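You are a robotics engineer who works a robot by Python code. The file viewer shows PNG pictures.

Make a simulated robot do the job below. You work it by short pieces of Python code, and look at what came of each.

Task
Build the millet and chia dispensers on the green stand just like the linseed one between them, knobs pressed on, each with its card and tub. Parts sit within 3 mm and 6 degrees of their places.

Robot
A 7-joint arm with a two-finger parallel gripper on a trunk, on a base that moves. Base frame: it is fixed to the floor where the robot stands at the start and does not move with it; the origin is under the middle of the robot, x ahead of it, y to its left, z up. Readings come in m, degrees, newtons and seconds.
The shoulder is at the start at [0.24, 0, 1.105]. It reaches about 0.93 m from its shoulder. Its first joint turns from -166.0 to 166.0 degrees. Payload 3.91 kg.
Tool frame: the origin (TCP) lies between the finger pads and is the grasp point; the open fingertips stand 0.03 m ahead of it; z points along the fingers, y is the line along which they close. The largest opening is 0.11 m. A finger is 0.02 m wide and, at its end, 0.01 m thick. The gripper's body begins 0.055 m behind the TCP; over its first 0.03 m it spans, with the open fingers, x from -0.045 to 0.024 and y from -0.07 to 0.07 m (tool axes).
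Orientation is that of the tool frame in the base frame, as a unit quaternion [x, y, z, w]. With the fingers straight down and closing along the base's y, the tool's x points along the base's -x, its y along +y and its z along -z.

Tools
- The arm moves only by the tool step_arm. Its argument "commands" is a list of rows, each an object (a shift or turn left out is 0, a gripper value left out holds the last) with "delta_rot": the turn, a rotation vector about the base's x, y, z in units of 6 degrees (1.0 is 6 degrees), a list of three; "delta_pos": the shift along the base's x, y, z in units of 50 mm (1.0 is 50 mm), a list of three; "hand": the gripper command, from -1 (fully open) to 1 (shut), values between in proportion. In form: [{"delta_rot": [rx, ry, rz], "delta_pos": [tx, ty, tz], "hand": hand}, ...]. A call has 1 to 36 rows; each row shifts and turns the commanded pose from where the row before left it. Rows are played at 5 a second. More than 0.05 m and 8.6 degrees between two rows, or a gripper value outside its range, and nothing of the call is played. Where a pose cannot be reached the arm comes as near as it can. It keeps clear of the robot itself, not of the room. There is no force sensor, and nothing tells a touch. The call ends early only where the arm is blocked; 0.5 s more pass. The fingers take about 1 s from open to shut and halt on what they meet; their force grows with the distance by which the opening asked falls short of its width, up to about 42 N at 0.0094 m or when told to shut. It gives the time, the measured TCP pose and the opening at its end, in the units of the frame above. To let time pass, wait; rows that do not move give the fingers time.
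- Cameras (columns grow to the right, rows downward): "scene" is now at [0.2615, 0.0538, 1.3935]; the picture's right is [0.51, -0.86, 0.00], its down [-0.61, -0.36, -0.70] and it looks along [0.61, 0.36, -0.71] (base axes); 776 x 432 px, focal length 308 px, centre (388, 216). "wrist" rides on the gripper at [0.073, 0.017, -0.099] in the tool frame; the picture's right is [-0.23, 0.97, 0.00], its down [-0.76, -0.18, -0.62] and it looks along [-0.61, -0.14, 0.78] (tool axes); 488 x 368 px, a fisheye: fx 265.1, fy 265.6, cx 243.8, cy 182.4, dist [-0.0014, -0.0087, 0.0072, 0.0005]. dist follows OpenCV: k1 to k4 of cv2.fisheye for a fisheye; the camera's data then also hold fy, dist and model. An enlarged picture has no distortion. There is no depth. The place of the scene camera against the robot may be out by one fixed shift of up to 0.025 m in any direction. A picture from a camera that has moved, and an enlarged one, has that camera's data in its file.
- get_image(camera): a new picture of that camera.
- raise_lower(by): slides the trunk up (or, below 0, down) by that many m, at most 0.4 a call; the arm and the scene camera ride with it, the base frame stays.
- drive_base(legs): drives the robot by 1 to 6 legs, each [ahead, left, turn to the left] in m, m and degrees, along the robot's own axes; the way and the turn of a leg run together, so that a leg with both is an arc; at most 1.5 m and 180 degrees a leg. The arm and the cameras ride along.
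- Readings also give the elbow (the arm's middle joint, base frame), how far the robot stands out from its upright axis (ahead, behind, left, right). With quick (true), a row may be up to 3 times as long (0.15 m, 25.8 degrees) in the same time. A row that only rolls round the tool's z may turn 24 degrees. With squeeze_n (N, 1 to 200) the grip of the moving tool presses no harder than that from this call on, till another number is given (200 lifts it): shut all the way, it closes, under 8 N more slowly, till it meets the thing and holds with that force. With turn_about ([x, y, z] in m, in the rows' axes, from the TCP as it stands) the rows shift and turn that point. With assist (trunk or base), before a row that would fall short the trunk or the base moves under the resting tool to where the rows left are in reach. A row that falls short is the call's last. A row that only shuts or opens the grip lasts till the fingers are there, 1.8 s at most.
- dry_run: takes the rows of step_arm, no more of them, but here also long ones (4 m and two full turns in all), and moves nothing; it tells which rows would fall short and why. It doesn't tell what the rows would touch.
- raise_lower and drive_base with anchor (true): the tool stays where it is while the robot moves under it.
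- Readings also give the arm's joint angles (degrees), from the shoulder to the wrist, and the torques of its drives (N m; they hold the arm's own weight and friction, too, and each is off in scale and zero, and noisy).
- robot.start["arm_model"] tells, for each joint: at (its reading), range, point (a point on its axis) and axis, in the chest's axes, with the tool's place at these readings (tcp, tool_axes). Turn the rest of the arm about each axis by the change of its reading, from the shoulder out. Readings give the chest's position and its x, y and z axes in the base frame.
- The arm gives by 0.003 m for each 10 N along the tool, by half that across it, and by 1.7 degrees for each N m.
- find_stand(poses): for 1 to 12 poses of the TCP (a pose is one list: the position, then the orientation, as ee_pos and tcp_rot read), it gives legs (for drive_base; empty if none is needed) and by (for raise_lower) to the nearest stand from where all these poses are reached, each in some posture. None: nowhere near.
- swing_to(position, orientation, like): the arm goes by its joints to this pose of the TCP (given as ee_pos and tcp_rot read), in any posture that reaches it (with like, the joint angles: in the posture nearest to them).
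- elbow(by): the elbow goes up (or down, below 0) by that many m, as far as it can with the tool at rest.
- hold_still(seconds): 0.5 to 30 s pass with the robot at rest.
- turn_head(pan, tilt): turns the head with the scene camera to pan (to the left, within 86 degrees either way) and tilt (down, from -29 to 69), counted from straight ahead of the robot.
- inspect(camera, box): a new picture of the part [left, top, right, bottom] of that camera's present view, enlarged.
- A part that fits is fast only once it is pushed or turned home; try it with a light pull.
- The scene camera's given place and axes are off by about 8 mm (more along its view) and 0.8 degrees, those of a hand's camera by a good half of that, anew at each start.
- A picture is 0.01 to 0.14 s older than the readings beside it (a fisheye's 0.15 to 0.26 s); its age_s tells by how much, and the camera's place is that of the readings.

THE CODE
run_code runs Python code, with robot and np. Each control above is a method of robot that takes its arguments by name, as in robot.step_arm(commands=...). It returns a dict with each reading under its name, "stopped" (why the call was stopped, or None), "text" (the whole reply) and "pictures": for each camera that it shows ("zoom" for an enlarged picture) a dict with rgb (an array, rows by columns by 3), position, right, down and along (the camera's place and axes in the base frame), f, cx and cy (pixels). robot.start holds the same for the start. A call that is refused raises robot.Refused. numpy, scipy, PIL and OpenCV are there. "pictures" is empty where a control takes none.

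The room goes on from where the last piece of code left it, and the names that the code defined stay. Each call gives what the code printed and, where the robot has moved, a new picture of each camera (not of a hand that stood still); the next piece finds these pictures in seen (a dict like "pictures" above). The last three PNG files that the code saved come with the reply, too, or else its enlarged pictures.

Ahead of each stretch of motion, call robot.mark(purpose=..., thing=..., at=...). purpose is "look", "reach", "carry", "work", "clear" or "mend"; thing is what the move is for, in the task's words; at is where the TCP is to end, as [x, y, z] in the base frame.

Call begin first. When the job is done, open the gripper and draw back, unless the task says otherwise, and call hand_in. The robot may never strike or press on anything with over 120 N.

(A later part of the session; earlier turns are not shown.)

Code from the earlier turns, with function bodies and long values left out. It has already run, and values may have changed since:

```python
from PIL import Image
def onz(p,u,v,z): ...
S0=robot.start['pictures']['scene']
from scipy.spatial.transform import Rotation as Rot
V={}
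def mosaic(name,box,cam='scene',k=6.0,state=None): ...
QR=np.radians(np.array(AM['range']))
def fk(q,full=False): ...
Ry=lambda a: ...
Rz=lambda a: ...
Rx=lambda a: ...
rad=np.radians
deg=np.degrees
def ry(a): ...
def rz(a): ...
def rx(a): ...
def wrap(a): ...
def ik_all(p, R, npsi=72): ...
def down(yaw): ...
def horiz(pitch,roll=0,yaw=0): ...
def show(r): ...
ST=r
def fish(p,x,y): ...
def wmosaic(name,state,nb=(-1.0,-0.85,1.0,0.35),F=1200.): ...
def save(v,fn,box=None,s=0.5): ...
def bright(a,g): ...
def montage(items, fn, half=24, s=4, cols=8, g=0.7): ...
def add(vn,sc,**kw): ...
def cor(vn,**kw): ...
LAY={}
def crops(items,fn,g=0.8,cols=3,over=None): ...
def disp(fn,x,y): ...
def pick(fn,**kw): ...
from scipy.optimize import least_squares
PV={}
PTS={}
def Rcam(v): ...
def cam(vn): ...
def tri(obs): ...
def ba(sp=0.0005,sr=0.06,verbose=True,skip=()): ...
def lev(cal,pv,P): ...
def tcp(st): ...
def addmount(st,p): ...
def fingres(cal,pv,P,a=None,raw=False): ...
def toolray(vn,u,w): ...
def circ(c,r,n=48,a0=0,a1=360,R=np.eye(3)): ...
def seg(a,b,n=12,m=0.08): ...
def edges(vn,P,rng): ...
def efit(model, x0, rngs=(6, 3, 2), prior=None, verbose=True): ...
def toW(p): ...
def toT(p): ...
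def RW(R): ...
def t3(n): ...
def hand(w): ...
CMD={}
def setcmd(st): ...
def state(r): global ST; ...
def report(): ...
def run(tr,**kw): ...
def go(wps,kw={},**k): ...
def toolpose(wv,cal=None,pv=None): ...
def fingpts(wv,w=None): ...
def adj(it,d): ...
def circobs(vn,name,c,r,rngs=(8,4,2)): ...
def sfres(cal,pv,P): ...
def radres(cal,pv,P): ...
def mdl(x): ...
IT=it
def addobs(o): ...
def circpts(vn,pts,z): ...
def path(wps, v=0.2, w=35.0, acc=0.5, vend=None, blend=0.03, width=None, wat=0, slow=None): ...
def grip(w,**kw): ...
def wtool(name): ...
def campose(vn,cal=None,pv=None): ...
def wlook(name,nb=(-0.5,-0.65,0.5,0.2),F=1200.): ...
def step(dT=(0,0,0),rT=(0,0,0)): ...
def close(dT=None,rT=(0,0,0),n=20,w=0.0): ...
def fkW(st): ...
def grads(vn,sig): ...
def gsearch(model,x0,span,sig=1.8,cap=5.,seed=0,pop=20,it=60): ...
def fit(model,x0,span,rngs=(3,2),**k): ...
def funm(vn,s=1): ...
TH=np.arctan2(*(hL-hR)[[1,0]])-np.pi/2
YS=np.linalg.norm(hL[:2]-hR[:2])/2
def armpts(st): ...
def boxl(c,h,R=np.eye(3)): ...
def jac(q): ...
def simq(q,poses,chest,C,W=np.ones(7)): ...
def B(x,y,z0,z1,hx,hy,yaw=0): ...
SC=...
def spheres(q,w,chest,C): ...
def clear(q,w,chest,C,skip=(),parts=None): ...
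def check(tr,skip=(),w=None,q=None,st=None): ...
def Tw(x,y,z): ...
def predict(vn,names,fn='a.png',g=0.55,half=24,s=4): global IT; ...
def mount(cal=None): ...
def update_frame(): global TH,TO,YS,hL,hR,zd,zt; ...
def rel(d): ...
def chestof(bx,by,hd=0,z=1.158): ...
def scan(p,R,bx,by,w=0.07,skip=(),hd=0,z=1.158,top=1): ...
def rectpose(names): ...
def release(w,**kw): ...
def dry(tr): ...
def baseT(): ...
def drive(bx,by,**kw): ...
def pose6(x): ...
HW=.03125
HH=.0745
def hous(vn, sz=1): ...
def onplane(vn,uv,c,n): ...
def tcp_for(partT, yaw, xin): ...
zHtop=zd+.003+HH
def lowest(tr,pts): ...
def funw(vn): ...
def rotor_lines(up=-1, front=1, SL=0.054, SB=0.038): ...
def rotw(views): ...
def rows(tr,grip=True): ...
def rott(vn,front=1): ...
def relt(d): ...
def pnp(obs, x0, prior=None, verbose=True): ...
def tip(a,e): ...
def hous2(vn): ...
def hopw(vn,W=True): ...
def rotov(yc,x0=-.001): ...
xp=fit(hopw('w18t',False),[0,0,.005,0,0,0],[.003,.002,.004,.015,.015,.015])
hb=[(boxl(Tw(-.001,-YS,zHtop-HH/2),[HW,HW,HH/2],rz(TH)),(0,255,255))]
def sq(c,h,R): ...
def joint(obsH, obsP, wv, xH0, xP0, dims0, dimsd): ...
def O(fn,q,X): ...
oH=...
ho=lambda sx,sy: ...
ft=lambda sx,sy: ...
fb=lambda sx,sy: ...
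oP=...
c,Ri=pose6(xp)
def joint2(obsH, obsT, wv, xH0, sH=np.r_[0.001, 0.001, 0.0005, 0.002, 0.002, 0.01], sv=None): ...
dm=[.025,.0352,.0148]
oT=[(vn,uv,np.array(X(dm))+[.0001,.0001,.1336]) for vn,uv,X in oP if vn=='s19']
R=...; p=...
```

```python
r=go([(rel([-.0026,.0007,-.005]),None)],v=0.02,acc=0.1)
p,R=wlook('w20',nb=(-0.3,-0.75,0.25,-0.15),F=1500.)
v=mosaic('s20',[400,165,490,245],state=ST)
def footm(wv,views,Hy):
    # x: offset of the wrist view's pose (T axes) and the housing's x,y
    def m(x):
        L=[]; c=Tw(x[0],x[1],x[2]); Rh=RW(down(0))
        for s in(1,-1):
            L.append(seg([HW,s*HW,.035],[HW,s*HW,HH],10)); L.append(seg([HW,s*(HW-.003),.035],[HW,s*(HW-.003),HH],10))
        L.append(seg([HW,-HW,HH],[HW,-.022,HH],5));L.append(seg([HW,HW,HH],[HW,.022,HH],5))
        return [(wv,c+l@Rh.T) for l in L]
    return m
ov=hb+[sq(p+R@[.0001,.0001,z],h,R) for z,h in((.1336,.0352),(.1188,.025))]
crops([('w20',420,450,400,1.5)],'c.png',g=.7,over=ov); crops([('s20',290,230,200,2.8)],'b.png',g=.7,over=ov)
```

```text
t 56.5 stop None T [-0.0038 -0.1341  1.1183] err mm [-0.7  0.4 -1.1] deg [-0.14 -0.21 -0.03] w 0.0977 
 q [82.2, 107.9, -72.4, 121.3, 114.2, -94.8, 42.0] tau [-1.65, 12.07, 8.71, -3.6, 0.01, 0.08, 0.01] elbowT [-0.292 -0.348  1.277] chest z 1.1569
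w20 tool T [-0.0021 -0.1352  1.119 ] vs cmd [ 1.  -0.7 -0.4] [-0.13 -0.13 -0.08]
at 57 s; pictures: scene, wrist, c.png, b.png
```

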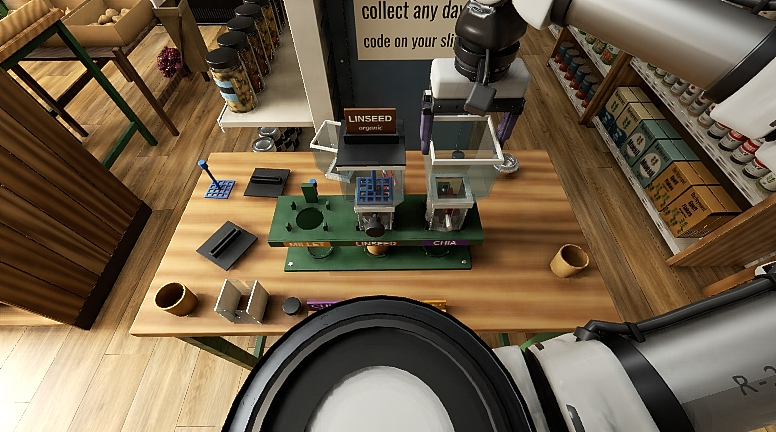

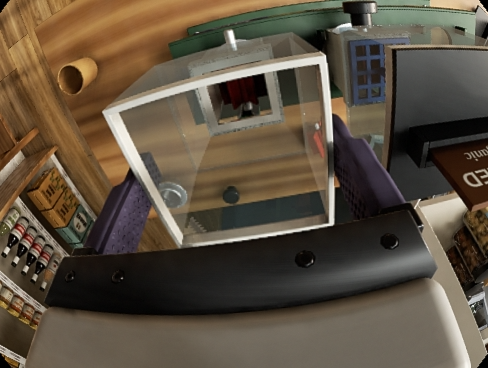

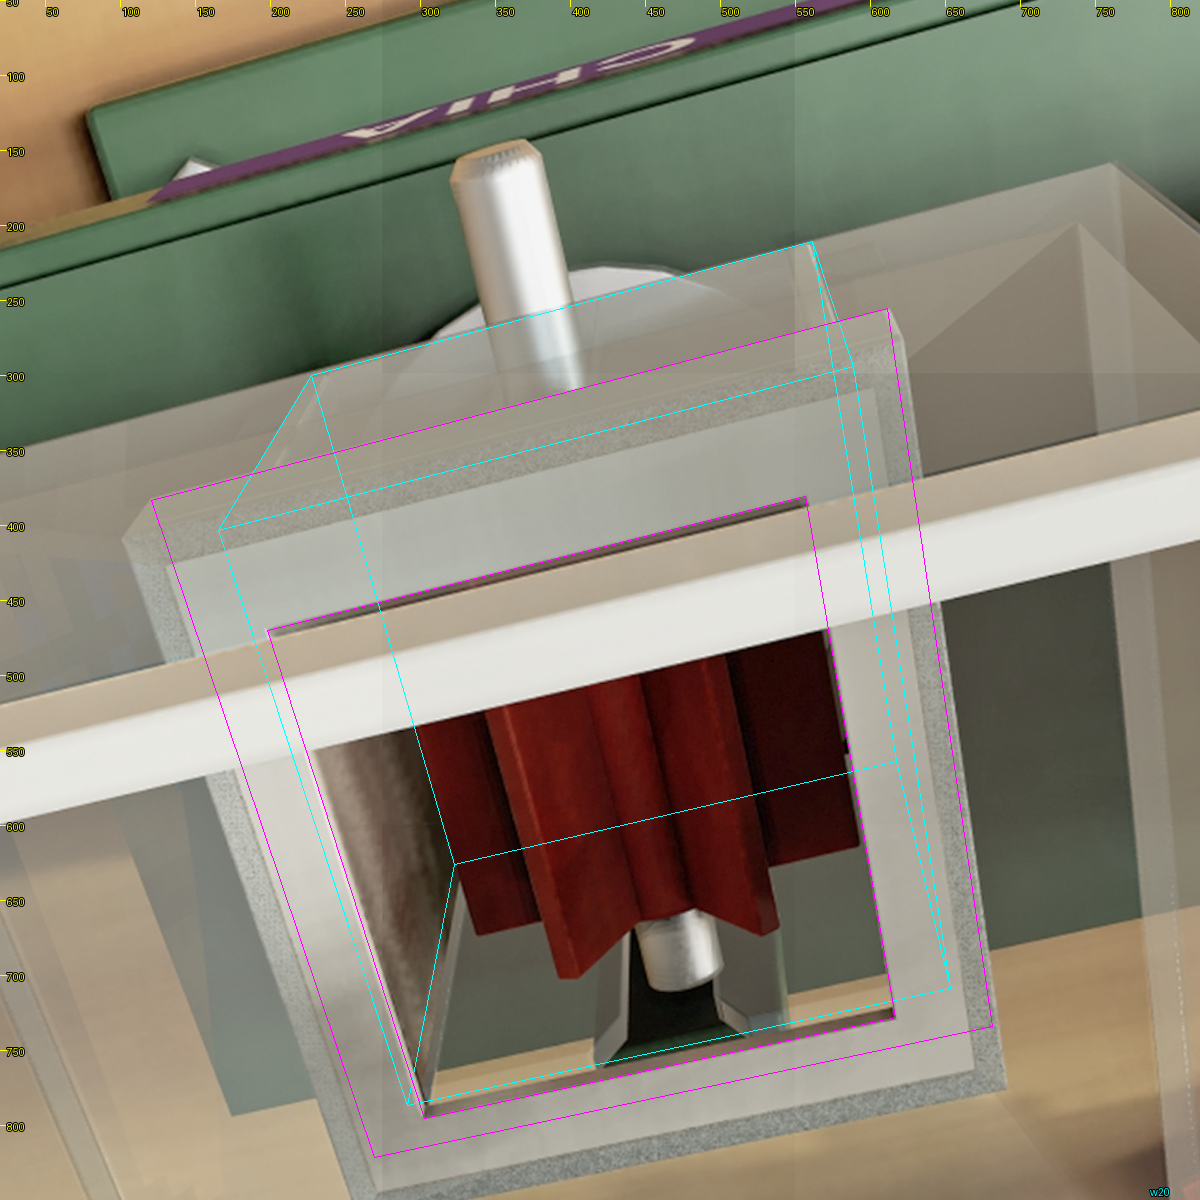

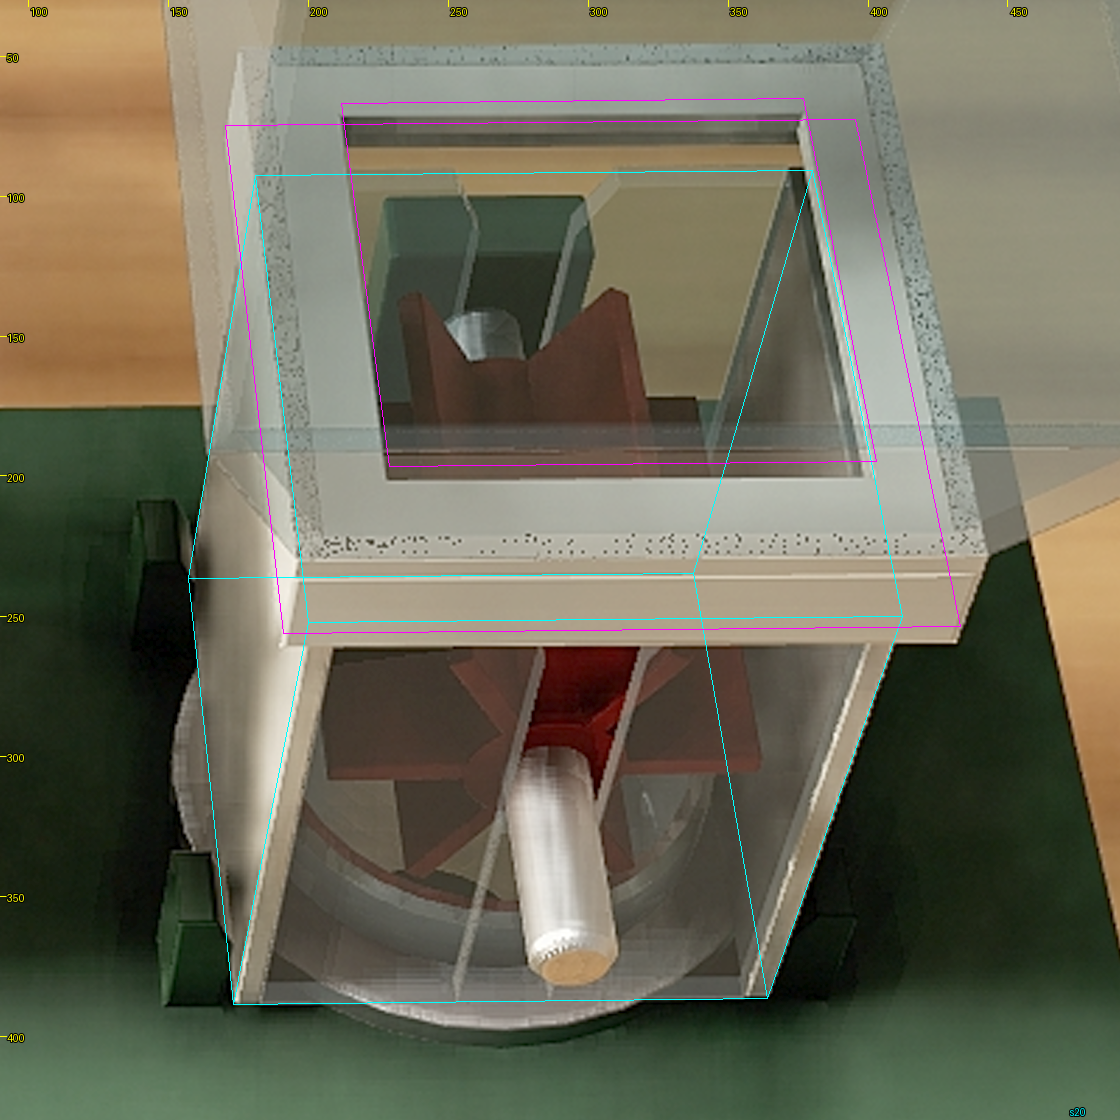

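```python
r=go([(rel([.0003,.0001,-.0125]),None)],v=0.015,acc=0.1)
p,R=wlook('w21',nb=(-0.3,-0.75,0.25,-0.15),F=1500.)
v=mosaic('s21',[335,100,510,250],state=ST)
ov=hb+[sq(Tw(-.001,-YS,z),h,rz(TH)) for z,h in((.9712,.0352),(.986,.0352),(.986,.025),(1.101,.049))]+[(sq(Tw(0,0,z),h,rz(TH)),(0,255,0)) for z,h in((.9712,.0352),(.986,.0352),(1.101,.049))]
crops([('s21',530,470,470,1.5)],'b.png',g=.7,over=ov)
crops([('w21',420,450,400,1.0)],'c.png',g=.7,over=hb+[sq(p+R@[.0001,.0001,z],h,R) for z,h in((.1336,.0352),(.1188,.025))])
```

```text
t 57.9 stop None T [-0.0019 -0.1346  1.1056] err mm [ 0.8 -0.2 -1.3] deg [-0.14 -0.21 -0.03] w 0.0977 
 q [82.0, 107.0, -73.8, 122.3, 112.8, -94.0, 42.5] tau [-1.21, 11.81, 8.78, -3.4, -0.11, 0.1, 0.0] elbowT [-0.287 -0.352  1.273] chest z 1.1569
w21 tool T [-0.0019 -0.1344  1.1048] vs cmd [ 0.8 -0.  -2.2] [-0.13 -0.1  -0.05]
at 58 s; pictures: scene, wrist, b.png, c.png
```

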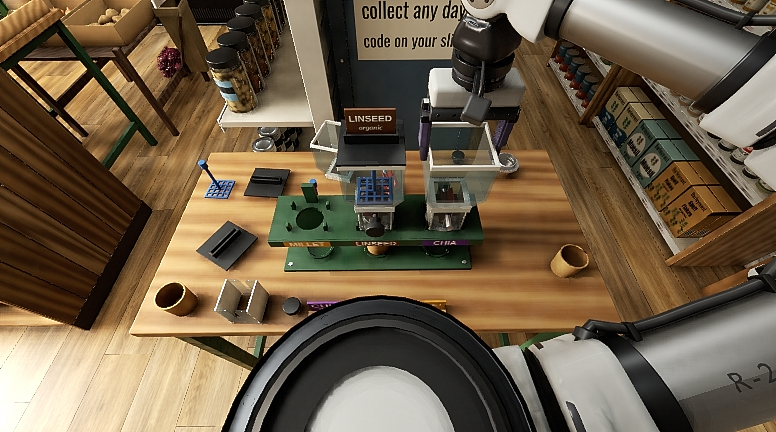

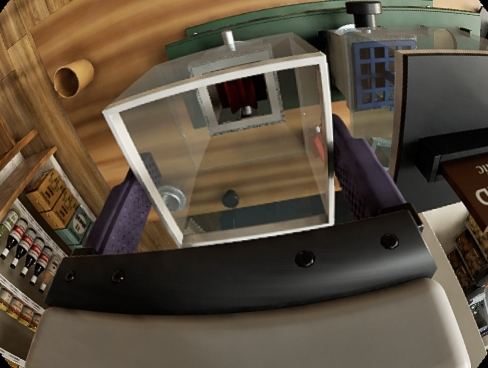

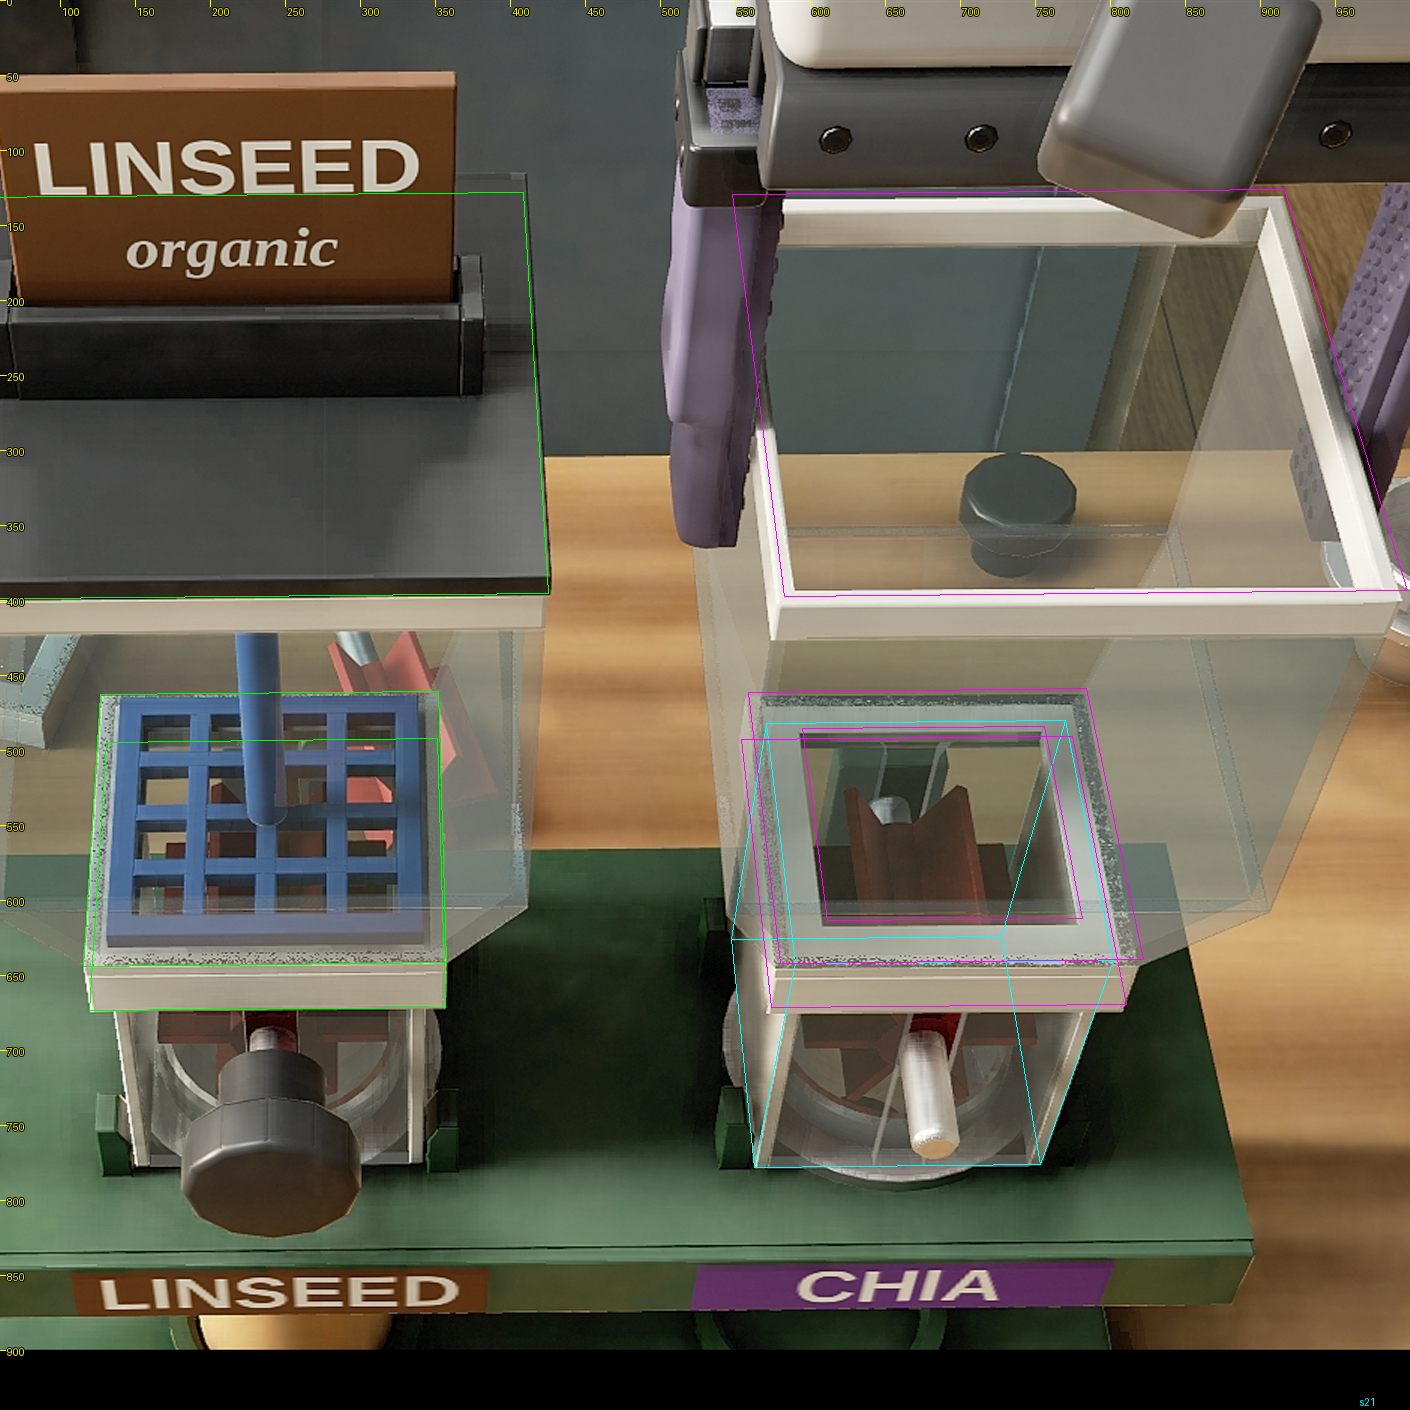

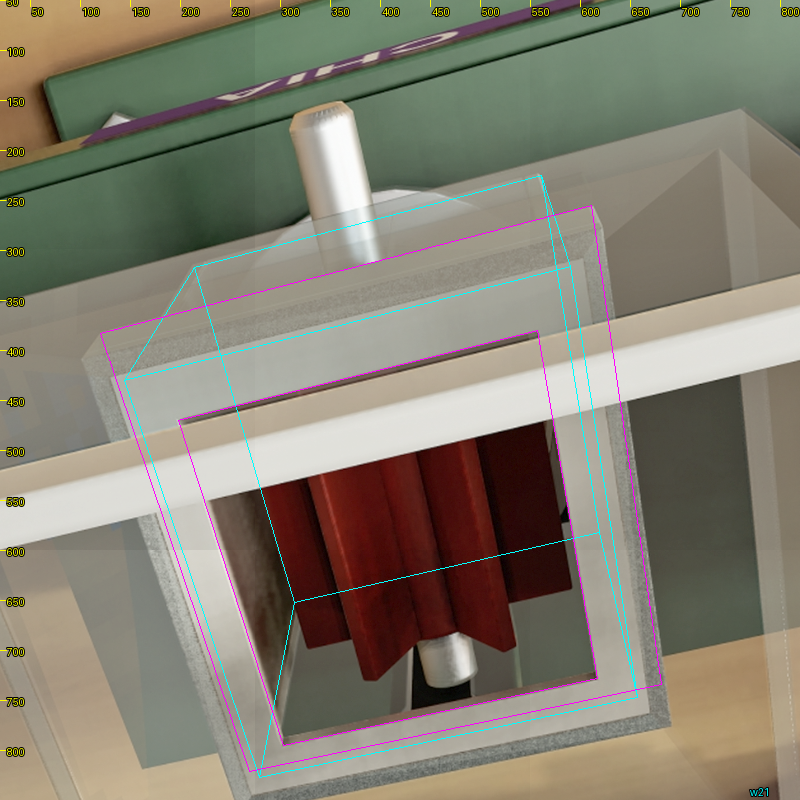

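```python
SC['hopC']=B(-.001,-YS,.985,1.102,.049,.049)
def scanR(p,R,bx,by,w=0.07,skip=(),z=1.158):
    chest,C=chestof(bx,by,0,z); out=None
    for q,e in ik_all(C.T@(Tw(*p)-chest),C.T@RW(R),48):
        if np.minimum(q-QR[:,0],QR[:,1]-q).min()<rad(4) or q[1]<0 or q[2]>0 or q[0]>rad(113) or q[5]>0 or q[3]<rad(30): continue
        c=clear(q,w,chest,C,skip)['arm']
        if out is None or c[0]>out[0][0]: out=(c,deg(q).round(0).tolist())
    return out
def grid(nm,p,R,bxs,bys,skip=()):
    print(nm,'   by=',bys)
    for bx in bxs:
        o=[scanR(p,R,bx,by,skip=skip) for by in bys]; print('  bx',bx,['  -  ' if x is None else '%4d/%3d'%(x[0][0]*1000,x[1][1]) for x in o])
bys=[-.2,-.1,0,.1,.2,.3,.4]
grid('rot2 vertical',(.18,-.028,.842),down(12),[-.56,-.6],bys,skip=('rot2',))
grid('hop1',(.241,.10,.913),down(-16),[-.56,-.6,-.66],bys,skip=('hop1',))
grid('grate2',(.12,.149,.90),down(0),[-.56,-.6,-.66,-.72],bys,skip=('grate2','hop1'))
grid('lid1',(.197,.297,.83),down(0),[-.56,-.6,-.66],bys,skip=('hop1',))
grid('grate1',(.181,.422,.90),down(0),[-.56,-.6,-.66],bys,skip=('hop1','grate1'))
grid('funL',(0,YS,.938),down(0),[-.6,-.66,-.72,-.8],bys)
grid('knob2',(.28,-.223,.82),down(0),[-.56,-.6],bys,skip=('knob2',))
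```

```text
rot2 vertical    by= [-0.2, -0.1, 0, 0.1, 0.2, 0.3, 0.4]
  bx -0.56 ['  55/115', '  52/119', '  43/118', '  27/116', '  -8/105', ' -33/108', ' -20/ 52']
  bx -0.6 ['  41/112', '  40/116', '  31/115', '  12/113', ' -17/103', ' -34/ 99', ' -19/ 60']
hop1    by= [-0.2, -0.1, 0, 0.1, 0.2, 0.3, 0.4]
  bx -0.56 ['  64/110', '  74/119', '  63/117', '  51/116', '  49/118', '  49/118', '  55/113']
  bx -0.6 ['  30/ 99', '  39/112', '  51/117', '  46/117', '  44/118', '  38/114', '  56/109']
  bx -0.66 ['  -  ', ' -14/104', '  10/109', '  12/110', '   4/108', '  30/ 65', '  -  ']
grate2    by= [-0.2, -0.1, 0, 0.1, 0.2, 0.3, 0.4]
  bx -0.56 ['  41/117', '  40/116', '  31/116', '  15/115', '  11/118', '  12/115', '  46/117']
  bx -0.6 ['  27/118', '  32/118', '  28/119', '  17/119', '   6/117', '  29/119', '  58/119']
  bx -0.66 ['   0/112', '  12/117', '  16/119', '  16/119', '  20/118', '  45/119', '  63/118']
  bx -0.72 [' -33/103', ' -10/111', '   1/114', '  10/114', '  35/116', '  52/114', '  61/109']
lid1    by= [-0.2, -0.1, 0, 0.1, 0.2, 0.3, 0.4]
  bx -0.56 ['  -  ', ' -15/102', '  14/108', '  37/111', '  87/116', ' 101/115', ' 101/113']
  bx -0.6 ['  -  ', ' -16/ 58', '   6/104', '  35/108', '  82/113', ' 101/112', ' 101/111']
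  bx -0.66 ['  -  ', '  -  ', '  22/ 96', '  42/102', '  67/104', ' 101/107', ' 101/105']
grate1    by= [-0.2, -0.1, 0, 0.1, 0.2, 0.3, 0.4]
  bx -0.56 ['  -  ', '  -  ', '  59/109', '  98/115', ' 133/118', ' 161/119', ' 182/118']
  bx -0.6 ['  -  ', '  -  ', '  73/103', ' 104/112', ' 162/119', ' 162/117', ' 190/116']
  bx -0.66 ['  -  ', '  -  ', '  -  ', ' 122/104', ' 168/112', ' 194/115', ' 194/115']
funL    by= [-0.2, -0.1, 0, 0.1, 0.2, 0.3, 0.4]
  bx -0.6 ['  -5/117', '  -3/118', '  -4/117', '   2/115', '  21/118', '  32/114', '  45/117']
  bx -0.66 ['   2/120', '  -4/116', '   1/116', '  15/120', '  24/116', '  36/119', '  45/115']
  bx -0.72 ['  11/120', '   9/119', '  14/119', '  20/117', '  27/115', '  39/117', '  45/118']
  bx -0.8 ['  19/112', '  25/120', '  25/118', '  29/118', '  39/120', '  45/117', '  45/119']
knob2    by= [-0.2, -0.1, 0, 0.1, 0.2, 0.3, 0.4]
  bx -0.56 [' 110/ 81', '  68/106', '  27/102', ' -13/ 96', '  -  ', '  -  ', '  -  ']
  bx -0.6 ['  99/ 84', '  49/ 76', '  -6/ 97', '  -  ', '  -  ', '  -  ', '  -  ']
at 58 s; pictures: none, as the robot has not moved
```

```python
f2=toT(PTS['fun2']); print(f2)
t=toT(CMD['p'])
robot.mark(purpose='clear',thing='hopper',at=list(Tw(t[0],t[1],1.15)))
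release(0.11); report()
tr=path([(Tw(t[0],t[1],1.155),None),(Tw(.11,-.25,1.15),None),(Tw(f2[0]-.015,f2[1]+.005,1.0),None),(Tw(f2[0],f2[1],.93),None),(Tw(f2[0],f2[1],f2[2]+.022+.035),None)],v=0.22,acc=0.35,w=40,blend=0.02,width=0.09,wat=0.4,slow=(.005,.04))
Q=check(tr,skip=('fun2',)); print(lowest(tr,[[0,0,.03]])[:7])
robot.mark(purpose='reach',thing='funnel',at=list(Tw(f2[0],f2[1],f2[2]+.022)))
if dry(tr): r=run(tr)
```

```text
[ 0.23802365 -0.34493519  0.82757212]
t 58.5 stop None T [-0.0035 -0.135   1.1068] err mm [-0.7 -0.6 -0.1] deg [-0.14 -0.21 -0.03] w 0.1099 
 q [82.1, 107.0, -73.6, 122.3, 112.9, -94.0, 42.6] tau [-1.64, 12.09, 8.37, -3.4, 0.05, -0.01, -0.08] elbowT [-0.287 -0.352  1.273] chest z 1.157
16 rows; clear {'finger': (0.005, 'finger', 'hopC', 0), 'hand': (0.031, 'body', 'linC', 0), 'arm': (0.06, 'elbow', 'hopC', 15)} 
 q end [ 51.  86. -95.  47.  91. -83.  -5.] limit margin [ 82.  14.  52.  25.  47.  14. 130.]
[[-0.003 -0.134  1.116  1.086]
 [-0.003 -0.135  1.138  1.108]
 [ 0.01  -0.148  1.154  1.124]
 [ 0.041 -0.179  1.153  1.123]
 [ 0.071 -0.21   1.152  1.122]
 [ 0.101 -0.24   1.15   1.12 ]
 [ 0.126 -0.263  1.128  1.098]]
['every row is in reach']
t 62.1 stop None T [ 0.2388 -0.3443  0.8843] err mm [ 0.8  0.6 -0.3] deg [ 0.33 -0.15 -0.03] w 0.09 
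 q [50.8, 86.3, -95.3, 46.5, 91.2, -83.6, -5.2] tau [-0.84, 21.82, 6.75, -0.29, -0.15, 0.11, 0.04] elbowT [-0.113 -0.279  1.128] chest z 1.1541
at 62 s; pictures: scene, wrist
```

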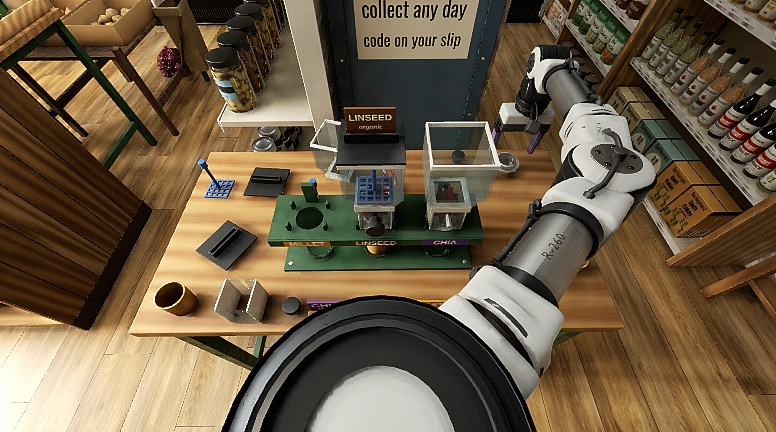

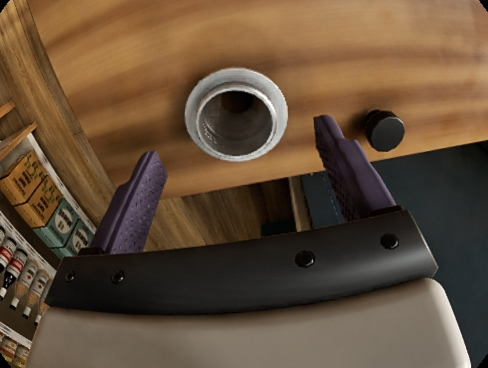

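```python
p,R=wlook('w22',nb=(-0.3,-0.55,0.8,0.05))
v=mosaic('s22',[335,100,510,250],state=ST)
x=fit(funm('w22t'),np.r_[(PTS['fun2']-p)@R],[.003,.003,.003]); xf2=x
xo=fit(hopw('s22'),[-.001,-YS,1.101,0],[.003,.003,.001,2])
ov=hb+[sq(Tw(-.001,-YS,z),h,rz(TH)) for z,h in((.9712,.0352),(.986,.0352),(1.101,.049))]
crops([('s22',720,450,360,1.6)],'b.png',g=.7,over=ov)
```

```text
w22 tool T [ 0.2382 -0.3434  0.8847] vs cmd [0.1 1.5 0.1] [ 0.21 -0.12 -0.  ]
score 0.97 {'w22t': (0.4, 0.74)} [ 0.0002 -0.0005  0.0584]
score 0.92 {'s22': (0.87, 0.54)} [-0.004  -0.1336  1.101  -0.3516]
at 62 s; pictures: b.png
```

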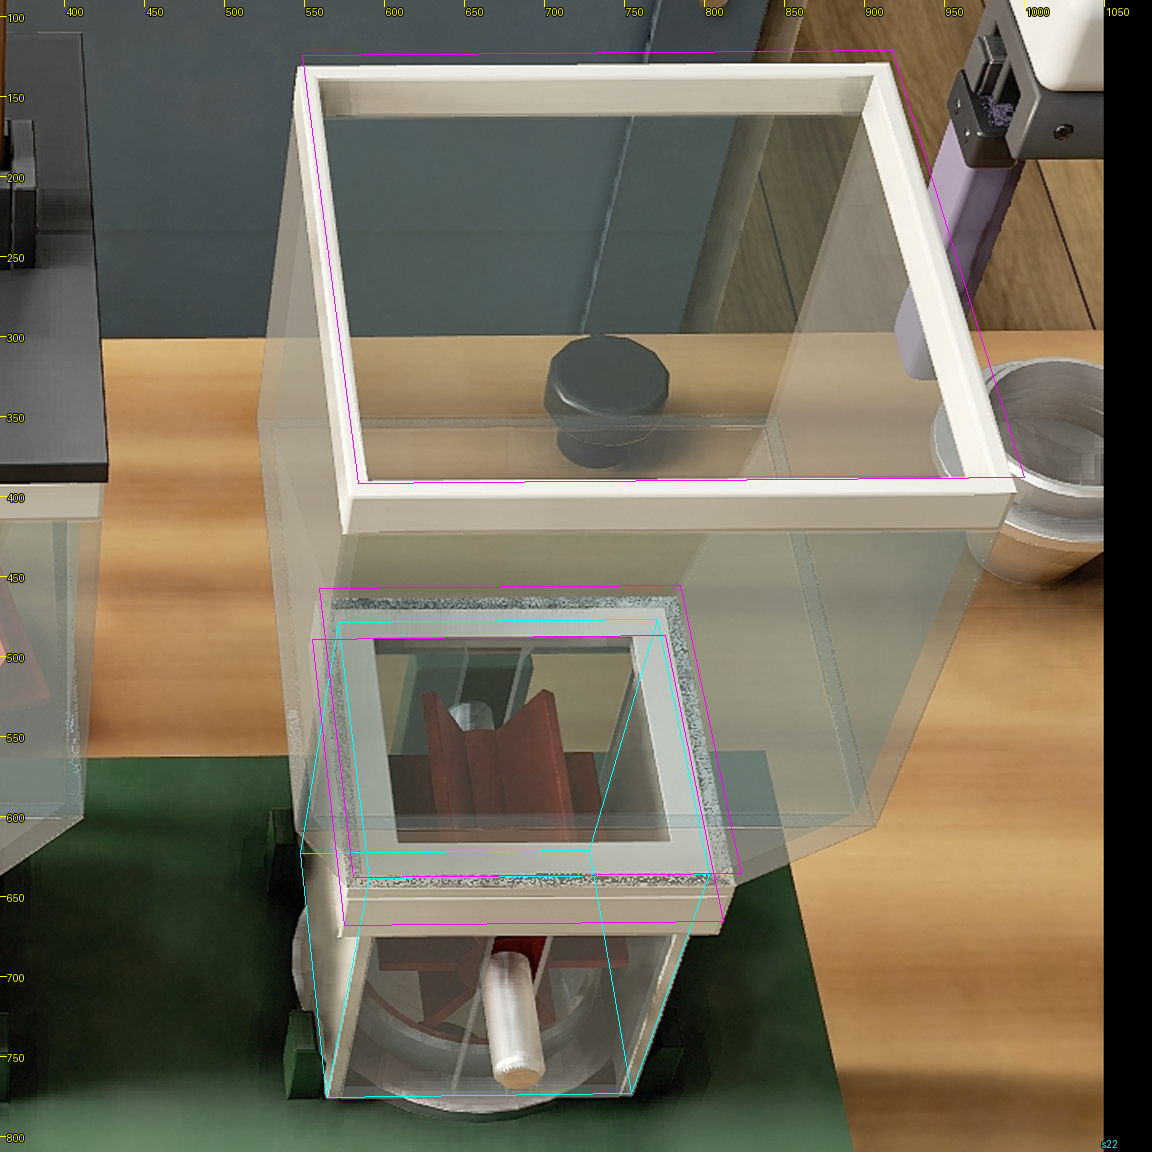

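```python
r=go([(relt([.0002,-.0005,.0355]),None)],v=0.06,acc=0.25,slow=(0.012,0.022))
p,R=wlook('w23',nb=(-0.3,-0.5,0.3,0.1))
x=fit(funm('w23t'),[0,0,.023],[.003,.003,.004])
crops([('w23t',360,360,360,1.0)],'a.png',over=[L for _,L in funm('w23t')(x)])
```

```text
t 63.6 stop None T [ 0.2392 -0.3443  0.8477] err mm [ 1.4  1.1 -1.4] deg [ 0.33 -0.15  0.08] w 0.09 
 q [49.9, 83.0, -95.5, 44.3, 89.2, -81.1, -6.2] tau [-1.37, 22.02, 6.47, -0.86, -0.14, 0.11, -0.02] elbowT [-0.113 -0.271  1.106] chest z 1.154
w23 tool T [ 0.238  -0.3448  0.847 ] vs cmd [ 0.2  0.6 -2.1] [ 0.25  0.01 -0.09]
score 0.95 {'w23t': (0.4, 0.79)} [-0.0003 -0.0004  0.0205]
at 64 s; pictures: scene, wrist, a.png
```

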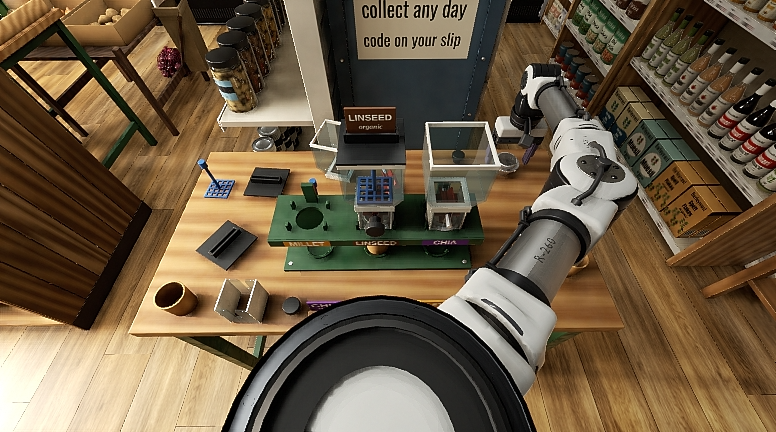

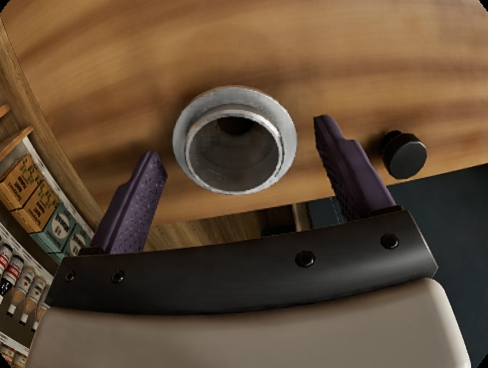

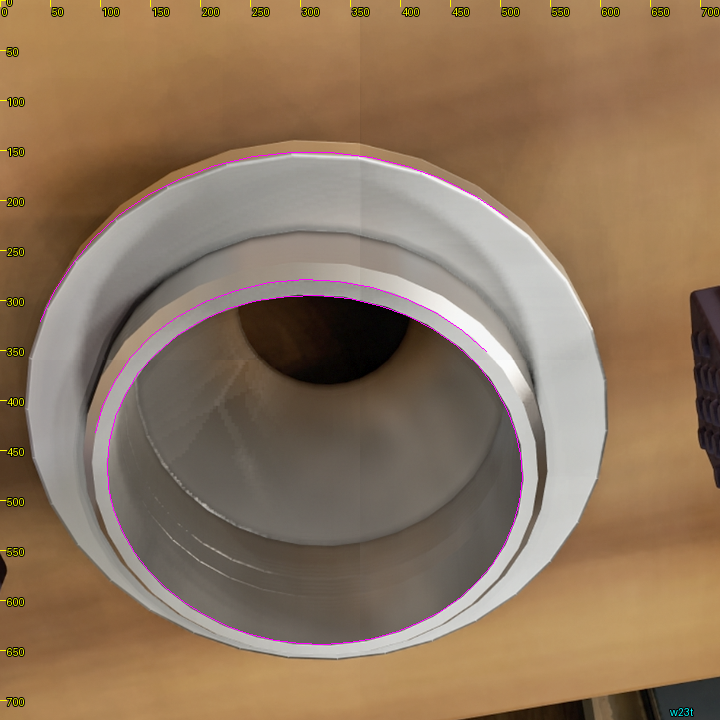

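```python
r=close((0,0,.0008),n=20)
p,R=wlook('w24',nb=(-0.3,-0.5,0.3,0.1))
xf2=fit(funm('w24t'),[0,0,.021],[.003,.003,.003])
for z in(0,.5,.8,.9,1.0,1.1): print(z,[toT(onz(S0,u,w,z)).round(2)[:2].tolist() for u,w in[(0,298),(130,432),(60,360)]])
print('counter foot',[toT(onz(S0,u,w,0)).round(2)[:2].tolist() for u,w in[(247,194),(172,268),(0,224)]])
Image.fromarray(S0['rgb']).resize((1552,864),Image.LANCZOS).save('a.png')
```

```text
t 66.4 stop None T [ 0.2379 -0.3443  0.8485] err mm [ 0.1  1.2 -1.4] deg [ 0.1  -0.13  0.08] w 0.0534 
 q [50.0, 83.1, -95.4, 44.8, 88.9, -81.2, -5.8] tau [-1.24, 20.47, 6.24, -0.33, 0.0, -0.06, -0.06] elbowT [-0.113 -0.274  1.111] chest z 1.1541
w24 tool T [ 0.2397 -0.3439  0.8499] vs cmd [ 1.9  1.6 -0. ] [-0.13 -0.17 -0.08]
score 0.95 {'w24t': (0.31, 0.85)} [-0.0003  0.      0.0203]
0 [[-0.34, 2.02], [-0.58, 0.91], [-0.47, 1.43]]
0.5 [[-0.41, 1.27], [-0.56, 0.56], [-0.49, 0.89]]
0.8 [[-0.45, 0.81], [-0.55, 0.34], [-0.5, 0.56]]
0.9 [[-0.46, 0.66], [-0.55, 0.27], [-0.51, 0.45]]
1.0 [[-0.47, 0.51], [-0.54, 0.2], [-0.51, 0.34]]
1.1 [[-0.49, 0.36], [-0.54, 0.13], [-0.51, 0.23]]
counter foot [[0.71, 1.31], [0.06, 1.33], [0.01, 2.61]]
at 66 s; pictures: scene, wrist, a.png
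```

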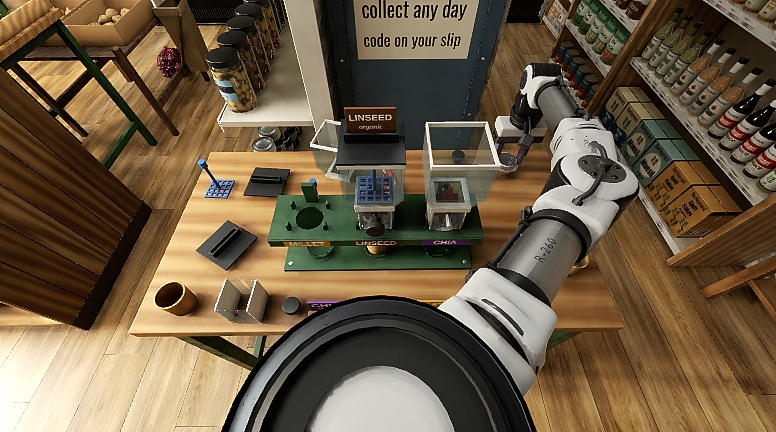

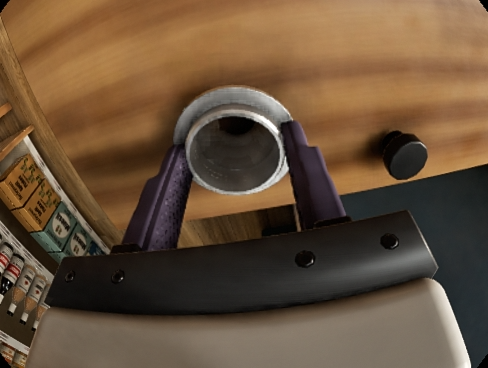

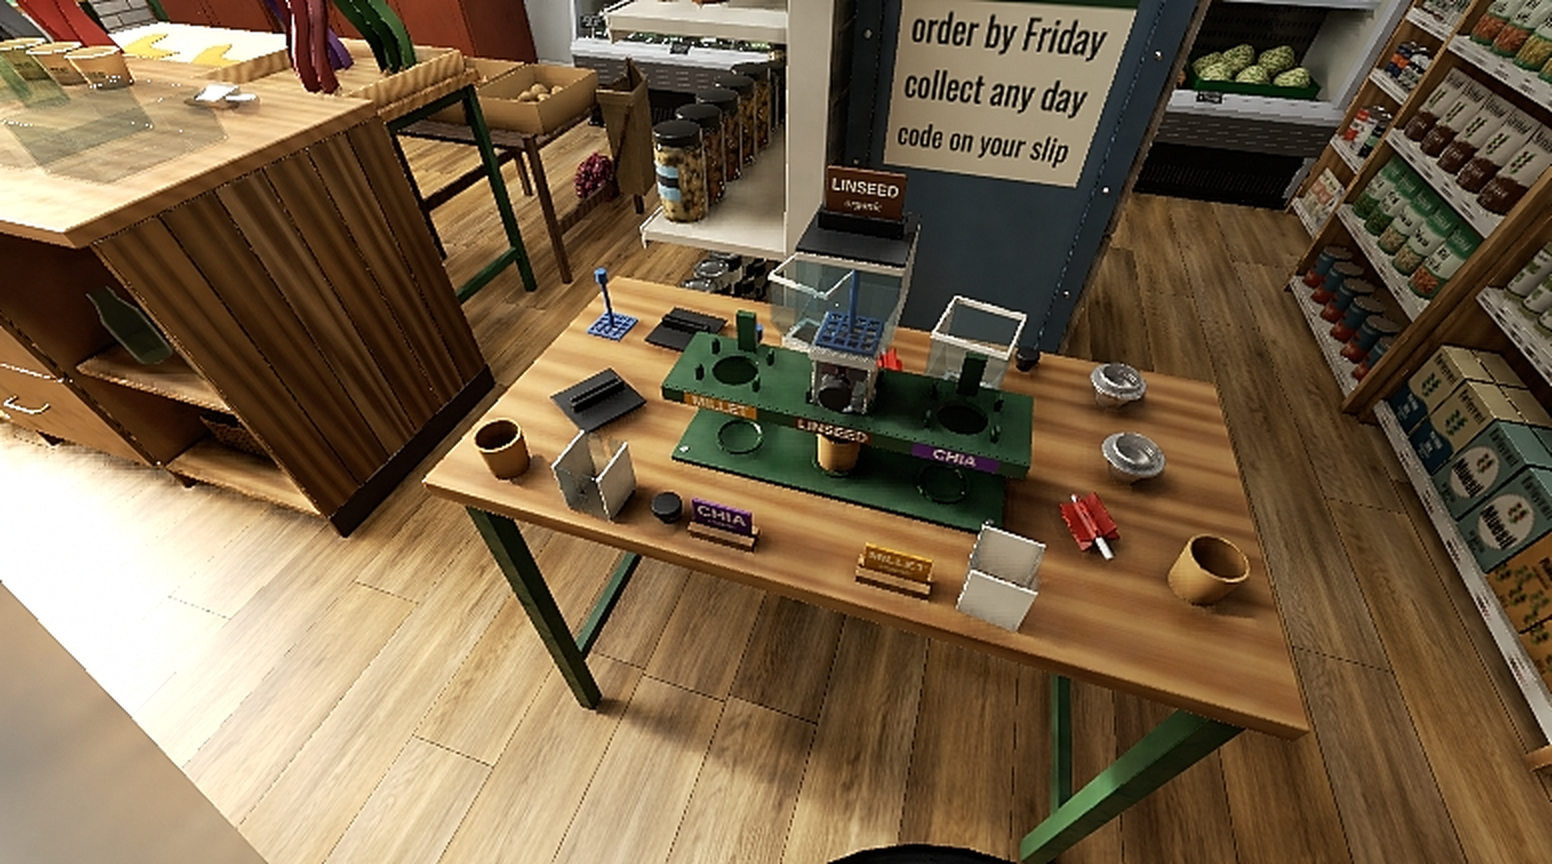

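```python
def unfish(vn,u,w):
    x,y=(u-243.8)/265.1,(w-182.4)/265.6; th=np.hypot(x,y); s=np.tan(th)/th; v=V[vn]; return v['cx']+v['f']*x*s,v['cy']+v['f']*y*s
print('cabinet foot',[toT(onz(cam('w8'),*unfish('w8',u,w),0)).round(2).tolist() for u,w in[(437,280),(488,155)]])
SC.pop('fun2')
def shifted(bx,by):
    b=baseT(); d=rz(TH)@[bx-b[0],by-b[1],0]; st=dict(ST); st['chest position']=np.array(ST['chest position'])+d; return st,d
t=toT(CMD['p'])
trA=path([(Tw(t[0],t[1],.93),None),(Tw(.12,-.345,1.0),None),(Tw(-.03,-.33,1.02),None),(Tw(-.085,-.315,1.02),None)],v=0.22,blend=0.03)
QA=check(trA,w=.054)
sv=dict(CMD)
for b in[(-.72,.3),(-.70,.38),(-.76,.34),(-.66,.40)]:
    st,d=shifted(*b); CMD['p']=trA[-1][0]+d; e=toT(CMD['p']); print(b,e.round(3))
    trB=path([(Tw(-.06,YS+.012,1.02),None),(Tw(-.003,YS,1.0),None),(Tw(-.001,YS,.938),None)],v=0.18,blend=0.02)
    QB=check(trB,w=.054,q=QA[-1],st=st); CMD.update(sv)
```

```text
cabinet foot [[-1.34, 2.37, 0.0], [-1.4, 0.79, 0.0]]
12 rows; clear {'finger': (0.05, 'finger', 'table', 0), 'hand': (0.065, 'body', 'hopC', 11), 'arm': (0.053, 'upper', 'hopC', 0)} 
 q end [107.  97. -82. 121. 100. -93.  14.] limit margin [ 57.  27.  52.  26.  64.  22. 158.]
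(-0.72, 0.3) [-0.201 -0.002  1.02 ]
11 rows; clear {'finger': (0.003, 'finger', 'deck', 10), 'hand': (0.015, 'body', 'lin', 5), 'arm': (0.027, 'fore', 'lin', 10)} 
 q end [ 69.  93. -94. 102.  92. -85.  33.] limit margin [ 58.  25.  53.  26.  63.  22. 136.]
(-0.7, 0.38) [-0.181  0.078  1.02 ]
9 rows; clear {'finger': (0.003, 'finger', 'deck', 8), 'hand': (0.015, 'body', 'lin', 6), 'arm': (0.033, 'wrist', 'lin', 8)} 
 q end [ 76.  92. -94. 100.  92. -86.  22.] limit margin [ 59.  26.  53.  26.  64.  22. 147.]
(-0.76, 0.34) [-0.241  0.038  1.02 ]
11 rows; clear {'finger': (0.003, 'finger', 'deck', 10), 'hand': (0.015, 'body', 'lin', 8), 'arm': (0.032, 'wrist', 'lin', 10)} 
 q end [ 65.  92. -94.  90.  92. -86.  24.] limit margin [ 59.  25.  53.  26.  64.  22. 144.]
(-0.66, 0.4) [-0.141  0.098  1.02 ]
8 rows; clear {'finger': (0.003, 'finger', 'deck', 7), 'hand': (0.015, 'body', 'lin', 5), 'arm': (0.034, 'wrist', 'lin', 7)} 
 q end [ 83.  92. -93. 105.  91. -86.  21.] limit margin [ 59.  26.  54.  26.  64.  22. 150.]
at 66 s; pictures: none, as the robot has not moved
```

```python
trA=path([(Tw(t[0],t[1],.93),None),(Tw(.12,-.345,1.02),None),(Tw(-.03,-.325,1.07),None),(Tw(-.10,-.295,1.07),None)],v=0.22,blend=0.03)
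QA=check(trA,w=.054)
st,d=shifted(-.67,.34); C_=np.array(ST['chest axes']).T
print([min(clear(QA[-1],.054,np.array(ST['chest position'])+d*k,C_).values()) for k in np.linspace(0,1,8)])
robot.mark(purpose='carry',thing='funnel',at=list(Tw(0,YS,.937)))
if dry(trA):
    r=run(trA); r=drive(-.67,.34)
    trB=path([(Tw(-.085,YS+.005,1.035),RW(down(0))),(Tw(-.006,YS+.002,1.012),None),(Tw(-.002,YS,.98),None)],v=0.18,blend=0.02,slow=(.005,.04))
    QB=check(trB,w=.054); print(lowest(trB,[[0,0,.068]]))
```

```text
13 rows; clear {'finger': (0.05, 'finger', 'table', 0), 'hand': (0.063, 'body', 'hopC', 11), 'arm': (0.053, 'upper', 'hopC', 0)} 
 q end [109.  99. -75. 124. 106. -97.  16.] limit margin [ 55.  24.  52.  23.  58.  18. 156.]
[(0.065, 'body', 'hopC'), (0.048, 'body', 'hopC'), (0.042, 'body', 'hopC'), (0.048, 'body', 'hopC'), (0.055, 'body', 'hopC'), (0.06, 'body', 'lin'), (0.068, 'body', 'lin'), (0.077, 'body', 'lin')]
['every row is in reach']
t 69.4 stop None T [-0.1004 -0.294   1.0683] err mm [-0.4  1.  -1.7] deg [-0.01 -0.11  0.08] w 0.0534 
 q [109.4, 100.9, -76.6, 124.3, 106.4, -94.7, 15.9] tau [-0.57, 11.96, 9.2, -2.12, 0.03, -0.07, 0.02] elbowT [-0.457 -0.36   1.236] chest z 1.1584
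base [-0.669   0.3331 -1.0324]
t 72.8 stop None T [-0.1669  0.0489  1.0689] err mm [0. 0. 0.] deg [0. 0. 0.] w 0.0534 
 q [109.4, 100.8, -76.6, 124.3, 106.4, -94.7, 15.8] tau [-1.19, 11.97, 8.6, -2.61, 0.02, 0.05, -0.03] elbowT [-0.521 -0.014  1.232] chest z 1.1576
10 rows; clear {'finger': (0.035, 'finger', 'postL', 9), 'hand': (0.015, 'body', 'lin', 8), 'arm': (0.04, 'wrist', 'linC', 9)} 
 q end [ 78.  98. -92. 110.  97. -86.  31.] limit margin [ 56.  22.  55.  22.  58.  21. 140.]
[[-0.16   0.056  1.066  0.998]
 [-0.143  0.076  1.059  0.991]
 [-0.121  0.099  1.05   0.982]
 [-0.1    0.123  1.041  0.973]
 [-0.075  0.138  1.032  0.964]
 [-0.044  0.138  1.023  0.955]
 [-0.017  0.137  1.013  0.945]
 [-0.005  0.136  0.999  0.931]
 [-0.003  0.135  0.987  0.919]
 [-0.002  0.135  0.98   0.912]]
at 73 s; pictures: scene, wrist
```

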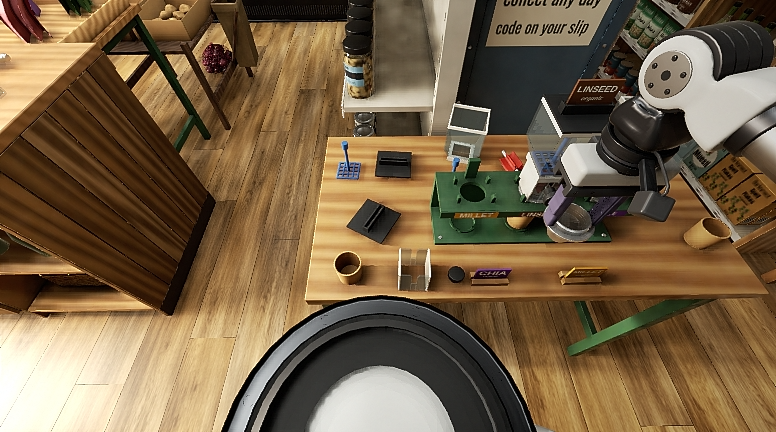

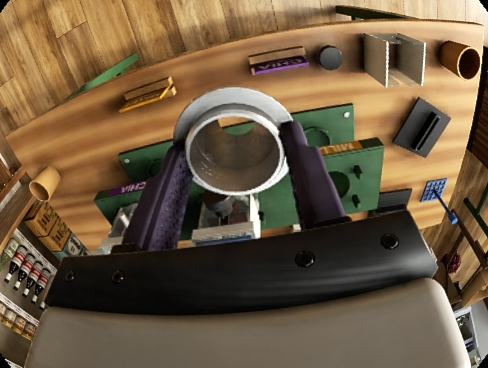

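```python
v=mosaic('s25',[295,95,745,310],state=ST)
p,R=wlook('w25',nb=(-0.55,-0.8,1.3,0.3))
predict('s25',['dFL','dBL','bL','bR','tFL','tBL','hL_FL','hL_BL','hL_BR','hL_FR','h1_FL','h1_BL','lFL','cTL'],fn='c.png'); IT2=IT
predict('w25',['dFL','bL','bR','hL_FL','hL_BL','hL_BR','hL_FR'],half=32,s=3); IT1=IT
save(V['s25'],'b.png',s=0.58)
```

```text
w25 tool T [-0.1677  0.05    1.0673] vs cmd [-0.8  1.1 -1.6] [-0.02  0.03  0.13]
['dFL', 'dBL', 'bL', 'bR', 'tFL', 'tBL', 'hL_FL', 'hL_BL', 'hL_BR', 'hL_FR', 'h1_FL', 'h1_BL', 'lFL']
['dFL', 'bL', 'bR', 'hL_FL', 'hL_BL', 'hL_BR', 'hL_FR']
at 73 s; pictures: c.png, a.png, b.png
```

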